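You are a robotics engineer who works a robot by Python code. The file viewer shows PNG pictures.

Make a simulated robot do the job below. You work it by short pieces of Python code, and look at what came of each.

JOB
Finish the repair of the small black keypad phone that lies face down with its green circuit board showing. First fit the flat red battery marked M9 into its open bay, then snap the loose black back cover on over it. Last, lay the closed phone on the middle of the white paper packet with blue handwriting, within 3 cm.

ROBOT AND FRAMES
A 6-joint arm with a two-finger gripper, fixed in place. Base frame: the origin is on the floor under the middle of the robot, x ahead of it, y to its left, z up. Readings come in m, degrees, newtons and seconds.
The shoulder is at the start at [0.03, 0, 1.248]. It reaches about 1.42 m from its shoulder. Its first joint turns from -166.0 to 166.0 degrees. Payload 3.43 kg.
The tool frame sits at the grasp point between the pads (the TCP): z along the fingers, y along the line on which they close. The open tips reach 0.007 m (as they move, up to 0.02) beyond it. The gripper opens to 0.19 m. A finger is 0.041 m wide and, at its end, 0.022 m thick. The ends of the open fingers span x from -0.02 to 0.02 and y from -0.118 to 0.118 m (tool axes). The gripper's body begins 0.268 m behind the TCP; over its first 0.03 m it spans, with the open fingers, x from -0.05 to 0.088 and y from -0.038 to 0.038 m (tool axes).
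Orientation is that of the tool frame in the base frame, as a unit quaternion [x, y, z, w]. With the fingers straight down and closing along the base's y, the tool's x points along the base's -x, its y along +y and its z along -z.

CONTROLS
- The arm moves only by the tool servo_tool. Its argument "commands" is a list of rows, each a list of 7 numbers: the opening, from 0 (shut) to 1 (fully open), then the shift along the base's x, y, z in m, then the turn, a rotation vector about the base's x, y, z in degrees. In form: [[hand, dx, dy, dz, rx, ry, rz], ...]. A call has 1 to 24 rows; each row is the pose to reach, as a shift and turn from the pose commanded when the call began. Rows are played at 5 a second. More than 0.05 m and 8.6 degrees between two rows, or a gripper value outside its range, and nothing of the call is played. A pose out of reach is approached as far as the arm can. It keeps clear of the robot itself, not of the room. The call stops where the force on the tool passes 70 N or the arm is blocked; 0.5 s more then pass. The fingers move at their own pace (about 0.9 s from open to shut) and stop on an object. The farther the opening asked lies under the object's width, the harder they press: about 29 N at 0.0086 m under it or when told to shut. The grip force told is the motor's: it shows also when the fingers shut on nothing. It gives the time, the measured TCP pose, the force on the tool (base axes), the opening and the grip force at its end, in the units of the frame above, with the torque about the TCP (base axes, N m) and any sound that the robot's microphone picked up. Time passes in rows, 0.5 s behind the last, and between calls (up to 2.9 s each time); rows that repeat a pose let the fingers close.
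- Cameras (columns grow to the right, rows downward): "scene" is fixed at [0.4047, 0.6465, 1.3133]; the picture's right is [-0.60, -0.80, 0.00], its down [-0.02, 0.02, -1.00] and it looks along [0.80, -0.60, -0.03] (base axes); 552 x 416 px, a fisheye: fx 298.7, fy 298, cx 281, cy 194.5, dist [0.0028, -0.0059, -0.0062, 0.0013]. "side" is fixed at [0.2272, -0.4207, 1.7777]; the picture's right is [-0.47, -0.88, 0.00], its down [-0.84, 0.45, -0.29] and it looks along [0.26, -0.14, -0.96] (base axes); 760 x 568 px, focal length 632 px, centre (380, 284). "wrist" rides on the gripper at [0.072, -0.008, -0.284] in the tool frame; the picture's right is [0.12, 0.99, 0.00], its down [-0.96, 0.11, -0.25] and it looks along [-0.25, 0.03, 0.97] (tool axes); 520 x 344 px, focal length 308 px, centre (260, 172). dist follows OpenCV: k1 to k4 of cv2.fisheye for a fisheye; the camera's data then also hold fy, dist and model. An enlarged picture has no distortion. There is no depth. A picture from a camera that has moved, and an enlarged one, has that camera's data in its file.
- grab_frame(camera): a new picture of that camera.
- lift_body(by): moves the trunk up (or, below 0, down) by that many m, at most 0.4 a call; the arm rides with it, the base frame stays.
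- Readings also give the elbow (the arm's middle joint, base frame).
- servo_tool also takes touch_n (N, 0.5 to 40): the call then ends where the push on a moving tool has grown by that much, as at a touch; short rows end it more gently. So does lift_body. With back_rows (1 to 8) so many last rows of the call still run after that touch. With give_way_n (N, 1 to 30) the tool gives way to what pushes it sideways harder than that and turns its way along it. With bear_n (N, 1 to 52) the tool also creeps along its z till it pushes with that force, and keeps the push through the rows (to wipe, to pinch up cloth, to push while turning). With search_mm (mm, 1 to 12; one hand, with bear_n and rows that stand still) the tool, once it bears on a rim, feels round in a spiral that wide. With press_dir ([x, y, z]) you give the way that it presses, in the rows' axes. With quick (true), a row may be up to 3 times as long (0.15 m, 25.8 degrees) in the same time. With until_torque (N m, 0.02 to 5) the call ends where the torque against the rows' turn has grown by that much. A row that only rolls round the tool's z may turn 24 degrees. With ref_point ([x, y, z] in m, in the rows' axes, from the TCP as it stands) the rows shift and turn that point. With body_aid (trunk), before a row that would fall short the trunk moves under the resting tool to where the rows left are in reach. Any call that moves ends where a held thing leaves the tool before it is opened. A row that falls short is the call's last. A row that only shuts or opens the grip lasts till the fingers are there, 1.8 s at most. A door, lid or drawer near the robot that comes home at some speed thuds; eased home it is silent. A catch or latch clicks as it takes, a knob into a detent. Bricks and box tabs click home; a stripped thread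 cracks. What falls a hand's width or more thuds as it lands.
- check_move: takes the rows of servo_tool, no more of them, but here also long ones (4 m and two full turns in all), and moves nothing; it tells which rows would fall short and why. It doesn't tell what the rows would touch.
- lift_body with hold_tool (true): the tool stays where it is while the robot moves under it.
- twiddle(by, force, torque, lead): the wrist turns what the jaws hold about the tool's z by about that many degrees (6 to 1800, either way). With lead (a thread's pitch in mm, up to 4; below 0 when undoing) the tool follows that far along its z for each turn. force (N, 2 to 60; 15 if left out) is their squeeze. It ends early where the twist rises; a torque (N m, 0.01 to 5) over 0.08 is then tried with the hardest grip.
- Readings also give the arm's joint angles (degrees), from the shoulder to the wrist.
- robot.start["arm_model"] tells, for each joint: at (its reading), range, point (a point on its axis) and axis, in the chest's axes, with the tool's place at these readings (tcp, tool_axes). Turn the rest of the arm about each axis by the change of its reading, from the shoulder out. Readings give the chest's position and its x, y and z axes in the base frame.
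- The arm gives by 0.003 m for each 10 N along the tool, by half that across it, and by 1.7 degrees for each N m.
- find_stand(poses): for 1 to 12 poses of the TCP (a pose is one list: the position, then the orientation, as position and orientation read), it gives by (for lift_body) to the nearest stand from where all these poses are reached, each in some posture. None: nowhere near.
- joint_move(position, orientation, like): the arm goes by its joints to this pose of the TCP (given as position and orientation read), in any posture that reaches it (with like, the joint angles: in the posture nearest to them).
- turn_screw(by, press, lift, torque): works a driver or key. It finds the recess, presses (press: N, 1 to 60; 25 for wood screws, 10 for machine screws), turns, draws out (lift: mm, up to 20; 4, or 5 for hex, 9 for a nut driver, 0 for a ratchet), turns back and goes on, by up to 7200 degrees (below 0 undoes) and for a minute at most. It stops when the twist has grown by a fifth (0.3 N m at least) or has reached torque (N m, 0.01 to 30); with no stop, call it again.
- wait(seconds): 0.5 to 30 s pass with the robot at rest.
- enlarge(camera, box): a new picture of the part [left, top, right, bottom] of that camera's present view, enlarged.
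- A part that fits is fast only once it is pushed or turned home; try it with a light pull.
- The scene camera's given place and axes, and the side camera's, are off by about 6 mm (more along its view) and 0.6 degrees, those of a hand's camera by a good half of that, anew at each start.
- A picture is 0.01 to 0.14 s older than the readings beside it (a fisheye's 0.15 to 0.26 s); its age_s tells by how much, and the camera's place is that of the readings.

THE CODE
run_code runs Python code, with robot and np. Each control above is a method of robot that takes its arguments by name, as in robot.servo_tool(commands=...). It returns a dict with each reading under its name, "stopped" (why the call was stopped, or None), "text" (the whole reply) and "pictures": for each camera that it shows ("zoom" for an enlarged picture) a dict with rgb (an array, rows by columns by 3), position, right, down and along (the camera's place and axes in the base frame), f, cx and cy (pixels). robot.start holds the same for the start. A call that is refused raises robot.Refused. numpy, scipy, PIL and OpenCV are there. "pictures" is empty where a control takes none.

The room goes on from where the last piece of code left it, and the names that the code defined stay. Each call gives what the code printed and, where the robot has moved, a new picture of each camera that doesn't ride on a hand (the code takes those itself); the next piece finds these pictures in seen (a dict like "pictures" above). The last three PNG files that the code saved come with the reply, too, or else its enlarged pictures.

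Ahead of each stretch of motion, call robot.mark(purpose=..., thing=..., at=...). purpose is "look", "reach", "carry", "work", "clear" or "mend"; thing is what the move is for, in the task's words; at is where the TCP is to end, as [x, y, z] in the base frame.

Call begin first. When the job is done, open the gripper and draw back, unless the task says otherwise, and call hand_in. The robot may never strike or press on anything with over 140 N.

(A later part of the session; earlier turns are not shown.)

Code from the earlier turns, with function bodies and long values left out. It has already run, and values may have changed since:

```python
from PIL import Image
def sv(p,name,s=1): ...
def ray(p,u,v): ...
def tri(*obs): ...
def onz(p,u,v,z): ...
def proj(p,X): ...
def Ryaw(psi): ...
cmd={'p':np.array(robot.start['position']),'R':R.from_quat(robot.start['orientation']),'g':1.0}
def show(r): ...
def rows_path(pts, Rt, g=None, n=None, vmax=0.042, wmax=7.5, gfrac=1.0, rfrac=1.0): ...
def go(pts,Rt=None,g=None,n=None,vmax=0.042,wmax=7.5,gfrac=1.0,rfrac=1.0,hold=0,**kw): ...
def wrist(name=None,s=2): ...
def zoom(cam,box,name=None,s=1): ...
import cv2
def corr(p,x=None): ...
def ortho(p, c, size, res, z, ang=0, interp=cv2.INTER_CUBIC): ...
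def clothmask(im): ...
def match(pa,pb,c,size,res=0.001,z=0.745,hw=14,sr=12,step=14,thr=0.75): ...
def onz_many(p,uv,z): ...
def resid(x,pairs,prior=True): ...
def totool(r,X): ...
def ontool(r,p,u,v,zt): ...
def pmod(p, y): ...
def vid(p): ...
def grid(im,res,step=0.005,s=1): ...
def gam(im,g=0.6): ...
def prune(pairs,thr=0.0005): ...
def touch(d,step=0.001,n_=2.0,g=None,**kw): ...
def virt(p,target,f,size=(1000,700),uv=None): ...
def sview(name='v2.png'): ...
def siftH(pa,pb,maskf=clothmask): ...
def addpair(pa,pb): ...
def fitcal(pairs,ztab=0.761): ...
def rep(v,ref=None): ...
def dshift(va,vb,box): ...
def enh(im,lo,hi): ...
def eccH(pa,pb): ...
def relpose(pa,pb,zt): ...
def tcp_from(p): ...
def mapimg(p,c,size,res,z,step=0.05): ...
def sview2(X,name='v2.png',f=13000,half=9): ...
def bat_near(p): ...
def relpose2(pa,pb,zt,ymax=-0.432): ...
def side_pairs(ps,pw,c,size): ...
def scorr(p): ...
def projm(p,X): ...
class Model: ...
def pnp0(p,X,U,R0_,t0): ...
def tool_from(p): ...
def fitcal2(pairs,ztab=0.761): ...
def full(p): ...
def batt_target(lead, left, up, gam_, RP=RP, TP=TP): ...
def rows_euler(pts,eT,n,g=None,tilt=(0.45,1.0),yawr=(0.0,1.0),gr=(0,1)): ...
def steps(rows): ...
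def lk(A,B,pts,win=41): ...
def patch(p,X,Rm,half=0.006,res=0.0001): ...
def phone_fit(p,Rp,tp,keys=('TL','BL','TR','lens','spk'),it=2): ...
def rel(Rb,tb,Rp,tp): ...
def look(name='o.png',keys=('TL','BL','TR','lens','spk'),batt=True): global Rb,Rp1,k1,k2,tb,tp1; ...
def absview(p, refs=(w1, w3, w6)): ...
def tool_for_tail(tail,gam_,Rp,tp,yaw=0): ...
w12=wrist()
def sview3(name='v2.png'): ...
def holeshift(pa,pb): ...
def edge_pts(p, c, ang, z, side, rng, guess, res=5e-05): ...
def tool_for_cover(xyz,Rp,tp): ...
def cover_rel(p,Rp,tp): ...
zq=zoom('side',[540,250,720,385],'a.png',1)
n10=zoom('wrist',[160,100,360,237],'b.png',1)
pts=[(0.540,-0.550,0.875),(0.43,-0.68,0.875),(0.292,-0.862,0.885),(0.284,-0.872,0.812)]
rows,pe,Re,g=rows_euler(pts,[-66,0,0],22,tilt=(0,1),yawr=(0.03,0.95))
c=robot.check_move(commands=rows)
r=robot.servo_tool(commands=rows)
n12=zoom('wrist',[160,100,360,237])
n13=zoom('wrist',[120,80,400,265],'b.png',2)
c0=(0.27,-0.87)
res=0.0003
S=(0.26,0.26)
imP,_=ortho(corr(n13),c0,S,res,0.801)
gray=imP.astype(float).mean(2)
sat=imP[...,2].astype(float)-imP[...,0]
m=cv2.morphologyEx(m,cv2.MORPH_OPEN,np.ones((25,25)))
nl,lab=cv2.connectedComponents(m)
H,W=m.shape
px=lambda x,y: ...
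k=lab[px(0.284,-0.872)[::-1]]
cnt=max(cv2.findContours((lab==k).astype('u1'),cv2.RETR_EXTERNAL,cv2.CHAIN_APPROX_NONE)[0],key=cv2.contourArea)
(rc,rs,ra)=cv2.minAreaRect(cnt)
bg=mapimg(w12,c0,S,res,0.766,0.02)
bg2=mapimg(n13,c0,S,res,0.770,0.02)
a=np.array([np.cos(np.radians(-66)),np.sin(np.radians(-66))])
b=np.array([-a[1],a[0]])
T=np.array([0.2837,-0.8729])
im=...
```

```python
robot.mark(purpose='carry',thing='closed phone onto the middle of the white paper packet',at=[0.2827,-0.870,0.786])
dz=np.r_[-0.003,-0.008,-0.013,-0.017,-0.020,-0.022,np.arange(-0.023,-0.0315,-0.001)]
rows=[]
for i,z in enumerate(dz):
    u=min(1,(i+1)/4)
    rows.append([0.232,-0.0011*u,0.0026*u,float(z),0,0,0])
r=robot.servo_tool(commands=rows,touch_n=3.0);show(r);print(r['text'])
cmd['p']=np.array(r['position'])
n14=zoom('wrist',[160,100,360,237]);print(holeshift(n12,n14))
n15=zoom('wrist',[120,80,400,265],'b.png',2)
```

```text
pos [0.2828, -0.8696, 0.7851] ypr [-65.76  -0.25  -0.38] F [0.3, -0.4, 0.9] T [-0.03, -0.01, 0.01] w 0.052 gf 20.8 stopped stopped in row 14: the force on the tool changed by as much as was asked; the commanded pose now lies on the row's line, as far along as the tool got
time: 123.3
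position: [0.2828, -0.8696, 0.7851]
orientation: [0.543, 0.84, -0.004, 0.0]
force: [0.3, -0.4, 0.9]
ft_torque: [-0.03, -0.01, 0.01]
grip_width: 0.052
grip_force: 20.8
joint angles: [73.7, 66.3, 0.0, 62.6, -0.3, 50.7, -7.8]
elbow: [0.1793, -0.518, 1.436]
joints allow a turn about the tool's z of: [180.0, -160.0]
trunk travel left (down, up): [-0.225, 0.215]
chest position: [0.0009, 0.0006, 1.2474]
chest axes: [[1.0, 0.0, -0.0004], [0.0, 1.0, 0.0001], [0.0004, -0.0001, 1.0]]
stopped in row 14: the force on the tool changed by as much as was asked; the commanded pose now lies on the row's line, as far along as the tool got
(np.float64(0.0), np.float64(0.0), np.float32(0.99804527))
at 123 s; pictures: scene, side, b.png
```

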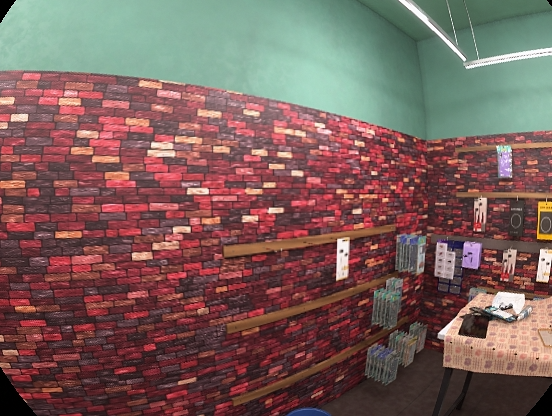

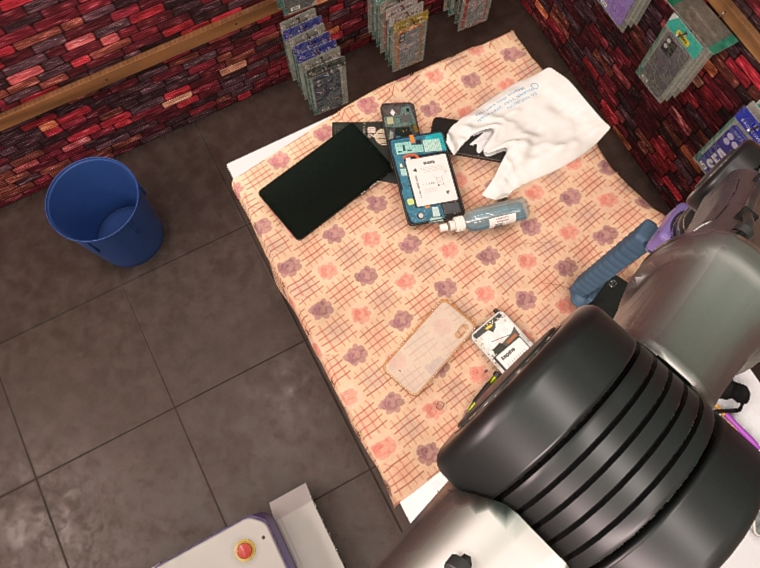

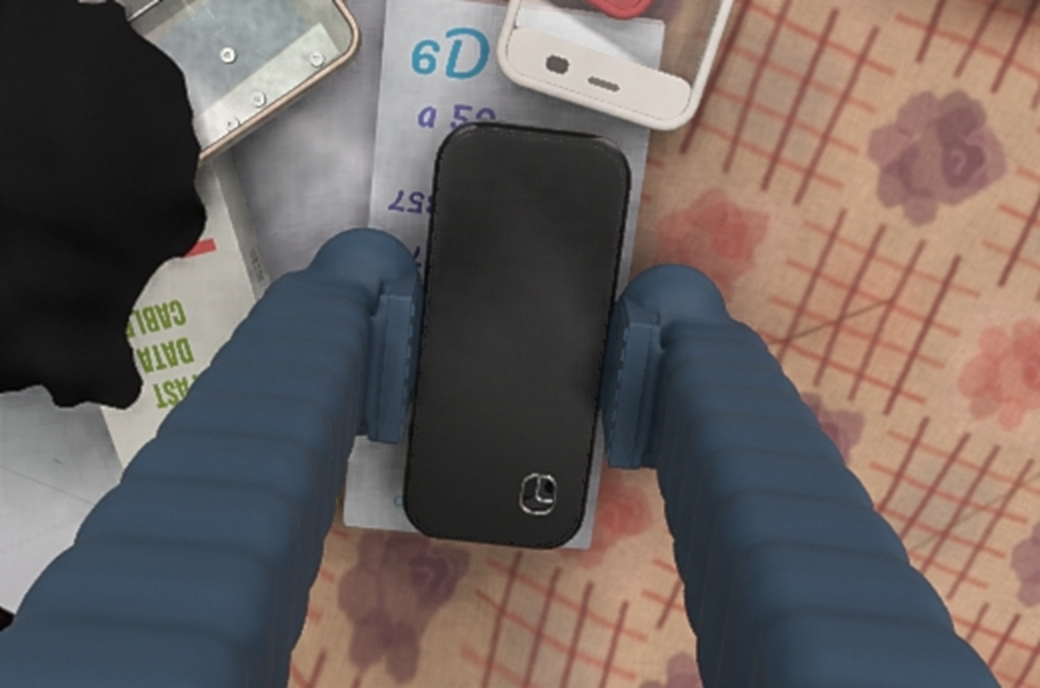

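```python
robot.mark(purpose='clear',thing='closed phone on the white paper packet',at=[0.270,-0.840,0.955])
r=robot.servo_tool(commands=[[0.305,0,0,0,0,0,0]]);show(r)
if r['stopped'] is None and r['grip_width']>0.055 and np.linalg.norm(r['force'])<5:
    Z=[0.004,0.014,0.030,0.052,0.078,0.104,0.128,0.148,0.162,0.170]
    rows=[]
    for z in Z:
        u=np.clip((z-0.03)/0.14,0,1)**1.5; v=np.clip((z-0.06)/0.10,0,1)
        rows.append([float(0.305+(0.70-0.305)*v),float(-0.013*u),float(0.030*u),z,0,0,0])
    r=robot.servo_tool(commands=rows);show(r);print(r['text'])
    cmd['p']=np.array(r['position']);cmd['g']=0.70
w21=wrist('a.png')
n16=zoom('wrist',[170,110,350,229],'b.png',2)
im=mapimg(n16,(0.27,-0.87),(0.26,0.26),0.0003,0.764,0.02);Image.fromarray(im).save('c.png')
```

```text
pos [0.2831, -0.87, 0.7841] ypr [-65.66  -0.34  -0.32] F [0.3, -0.4, -0.3] T [0.03, 0.03, 0.04] w 0.0574 gf 0.1 stopped None
pos [0.2698, -0.8393, 0.9536] ypr [-65.66  -0.1    0.06] F [0.2, -1.2, 0.1] T [-0.01, -0.02, 0.02] w 0.1332 gf 0.0 stopped None
time: 126.4
position: [0.2698, -0.8393, 0.9536]
orientation: [0.542, 0.84, 0.0, 0.001]
force: [0.2, -1.2, 0.1]
ft_torque: [-0.01, -0.02, 0.02]
grip_width: 0.1332
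grip_force: 0.0
joint angles: [74.1, 52.9, 0.0, 68.4, -0.1, 58.6, -8.3]
elbow: [0.1625, -0.4618, 1.5555]
joints allow a turn about the tool's z of: [180.0, -160.0]
trunk travel left (down, up): [-0.225, 0.215]
chest position: [0.0008, 0.0007, 1.2474]
chest axes: [[1.0, 0.0, -0.0003], [0.0, 1.0, 0.0001], [0.0003, -0.0001, 1.0]]
at 126 s; pictures: scene, side, a.png, b.png, c.png
```

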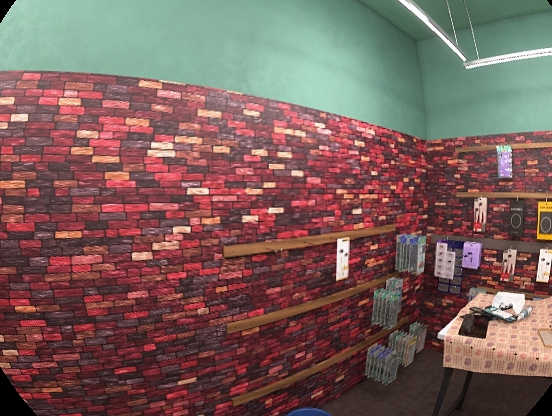

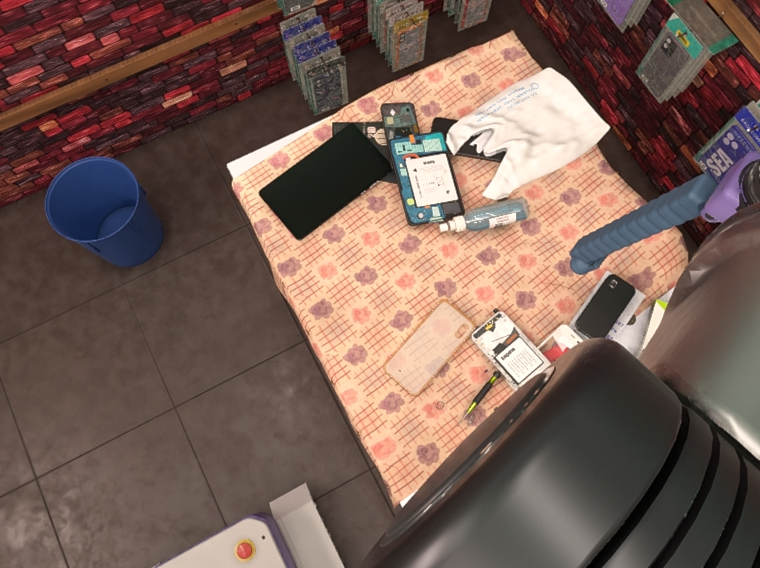

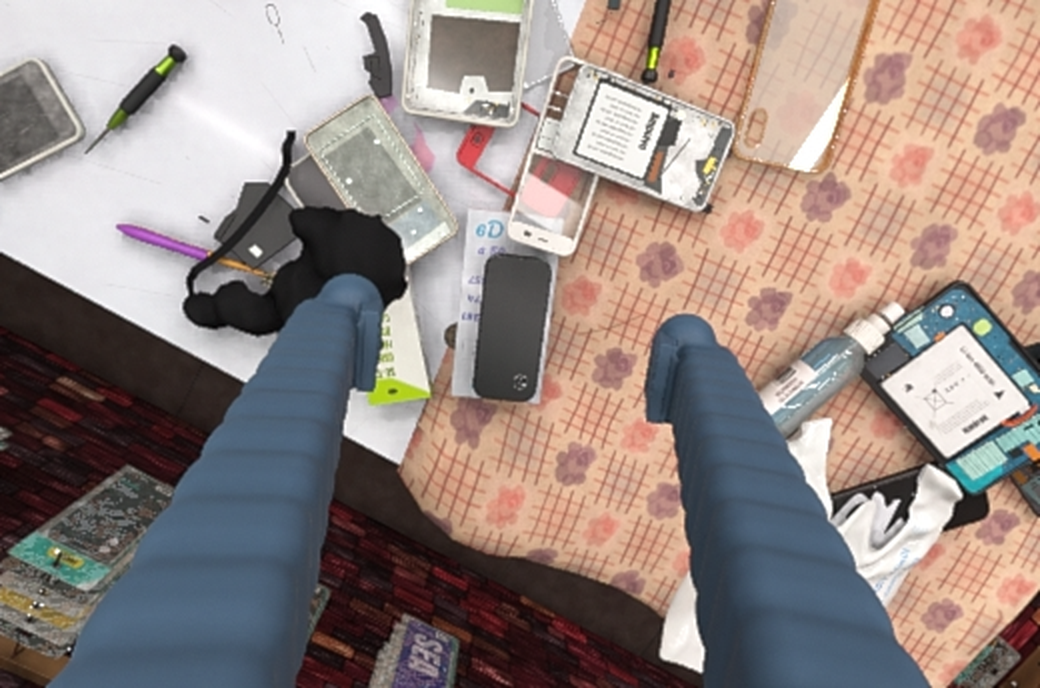

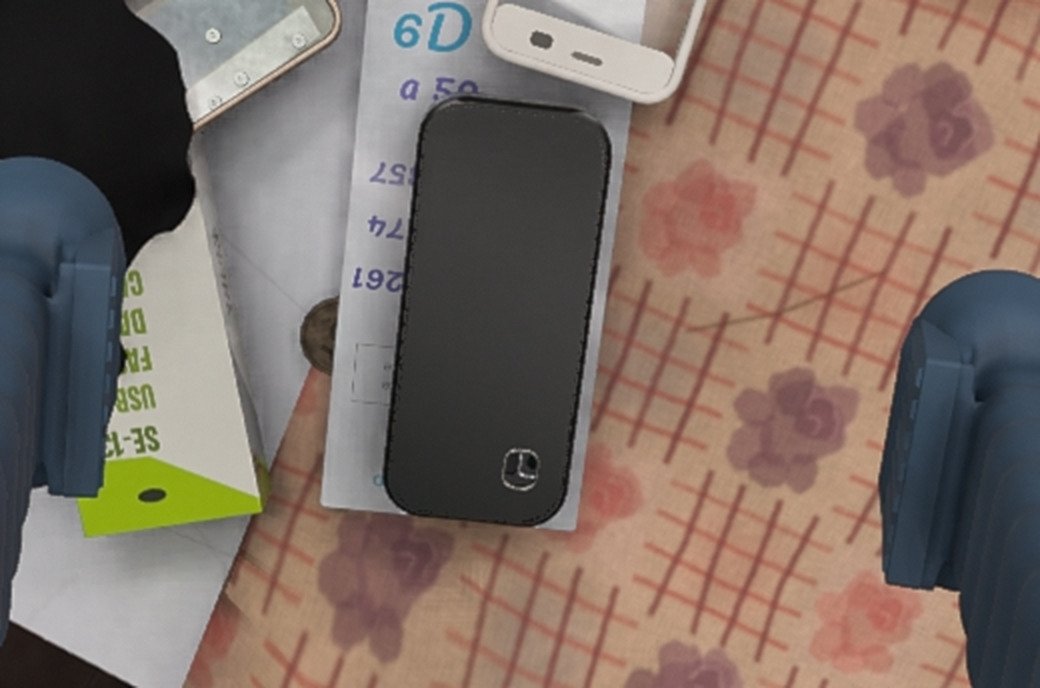

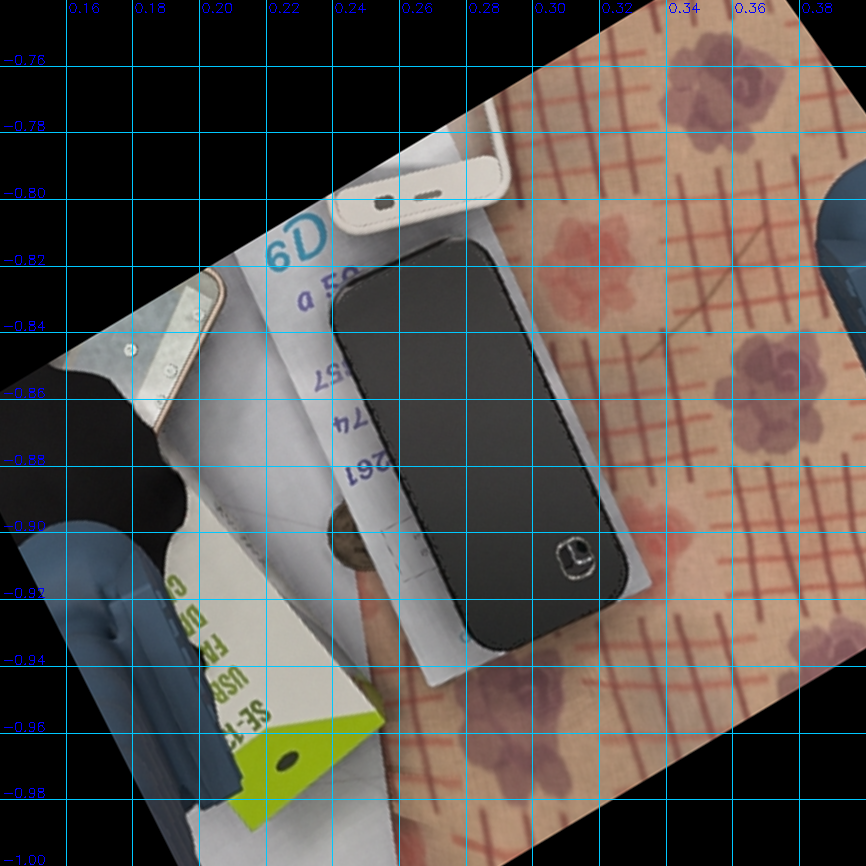

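```python
n17=zoom('wrist',[150,80,350,212])
c0=(0.26,-0.88);S=(0.26,0.26);res=0.0003
A=mapimg(zq,c0,S,0.0004,0.781,0.02);B=mapimg(n17,c0,S,0.0004,0.781,0.02);C=mapimg(n15,c0,S,0.0004,0.781,0.02);D=mapimg(n13,c0,S,0.0004,0.781,0.02)
Image.fromarray(np.vstack([np.hstack([A,D]),np.hstack([C,B])])).save('a.png')
# phone centre and packet corners in one picture
imP,_=ortho(corr(n17),c0,S,res,0.775);H,W=imP.shape[:2]
px=lambda x,y:(int(round(W/2+(x-c0[0])/res)),int(round(H/2-(y-c0[1])/res)))
f=imP.astype(float);m=((f.mean(2)<85)&(np.abs(f[...,0]-f[...,2])<10)).astype('u1')
m=cv2.morphologyEx(m,cv2.MORPH_CLOSE,np.ones((7,7)));m=cv2.morphologyEx(m,cv2.MORPH_OPEN,cv2.getStructuringElement(cv2.MORPH_ELLIPSE,(41,41)))
nl,lab=cv2.connectedComponents(m);k=lab[px(0.284,-0.872)[::-1]]
cnt=max(cv2.findContours((lab==k).astype('u1'),cv2.RETR_EXTERNAL,cv2.CHAIN_APPROX_NONE)[0],key=cv2.contourArea)
(rc,rs,ra)=cv2.minAreaRect(cnt);pc=np.array([c0[0]+(rc[0]-W/2)*res,c0[1]-(rc[1]-H/2)*res]);print('phone',pc,np.array(rs)*res,ra)
Image.fromarray(mapimg(n17,c0,S,res,0.763,0.02)).save('b.png')
s0=robot.start['pictures']['side']['rgb'];s1_=robot.grab_frame(camera='side')['pictures']['side']['rgb']
Image.fromarray(np.hstack([s0,s1_])).save('c.png')
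```

```text
phone [ 0.2821 -0.8702] [0.1183 0.052 ] 65.87902069091797
at 126 s; pictures: a.png, b.png, c.png
```

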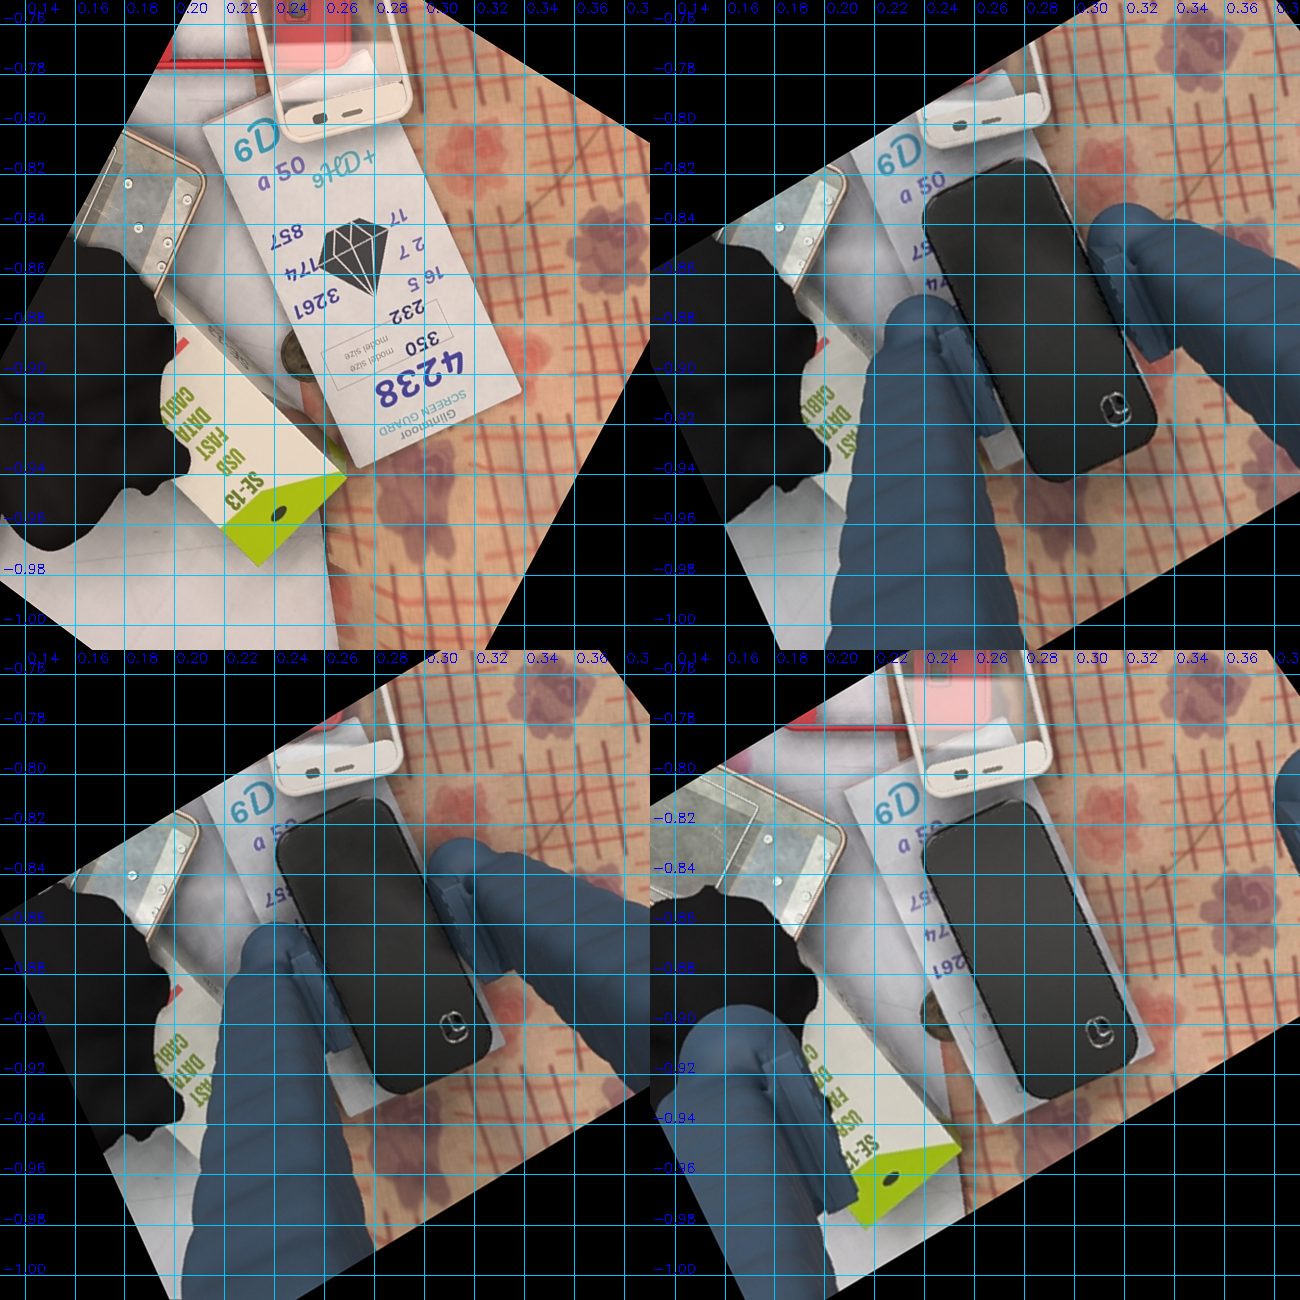

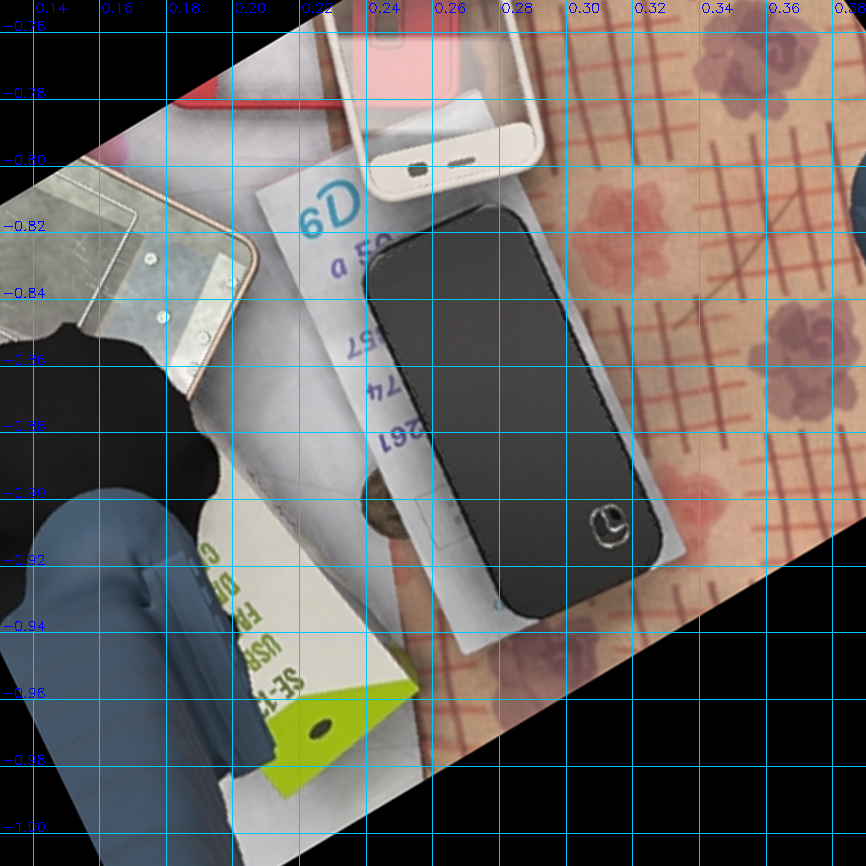

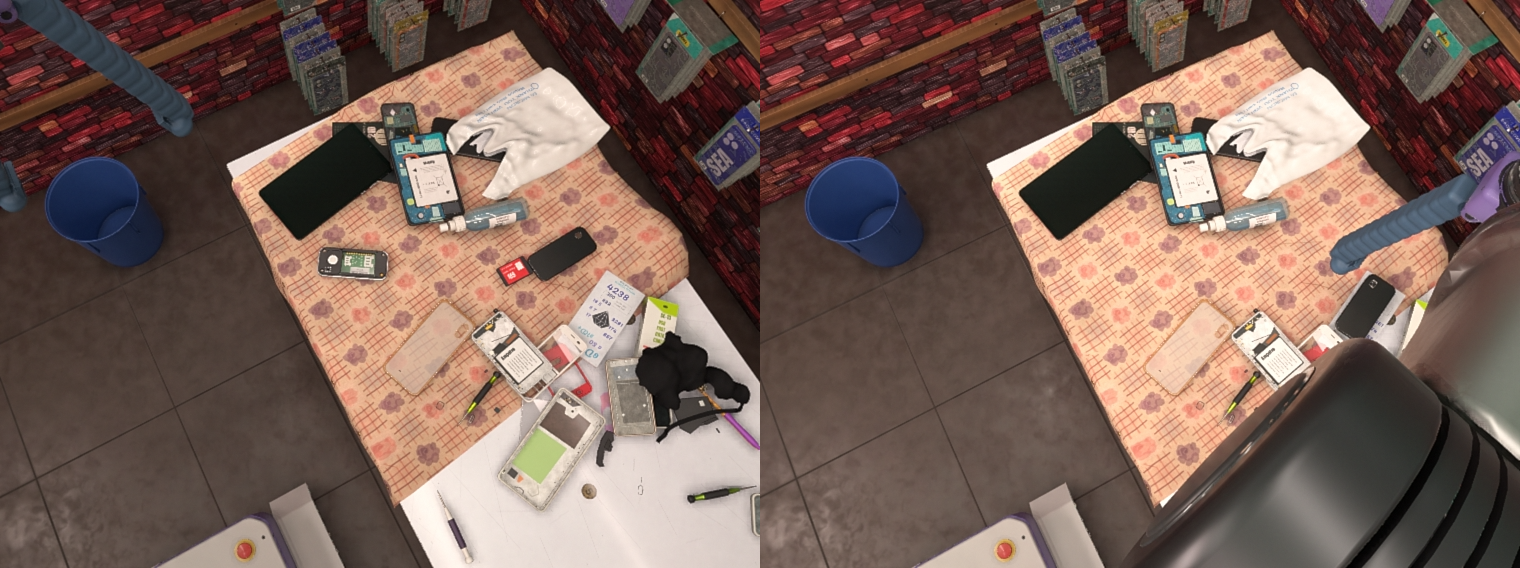

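Request:
hand_in()

```text
Handed in.
```

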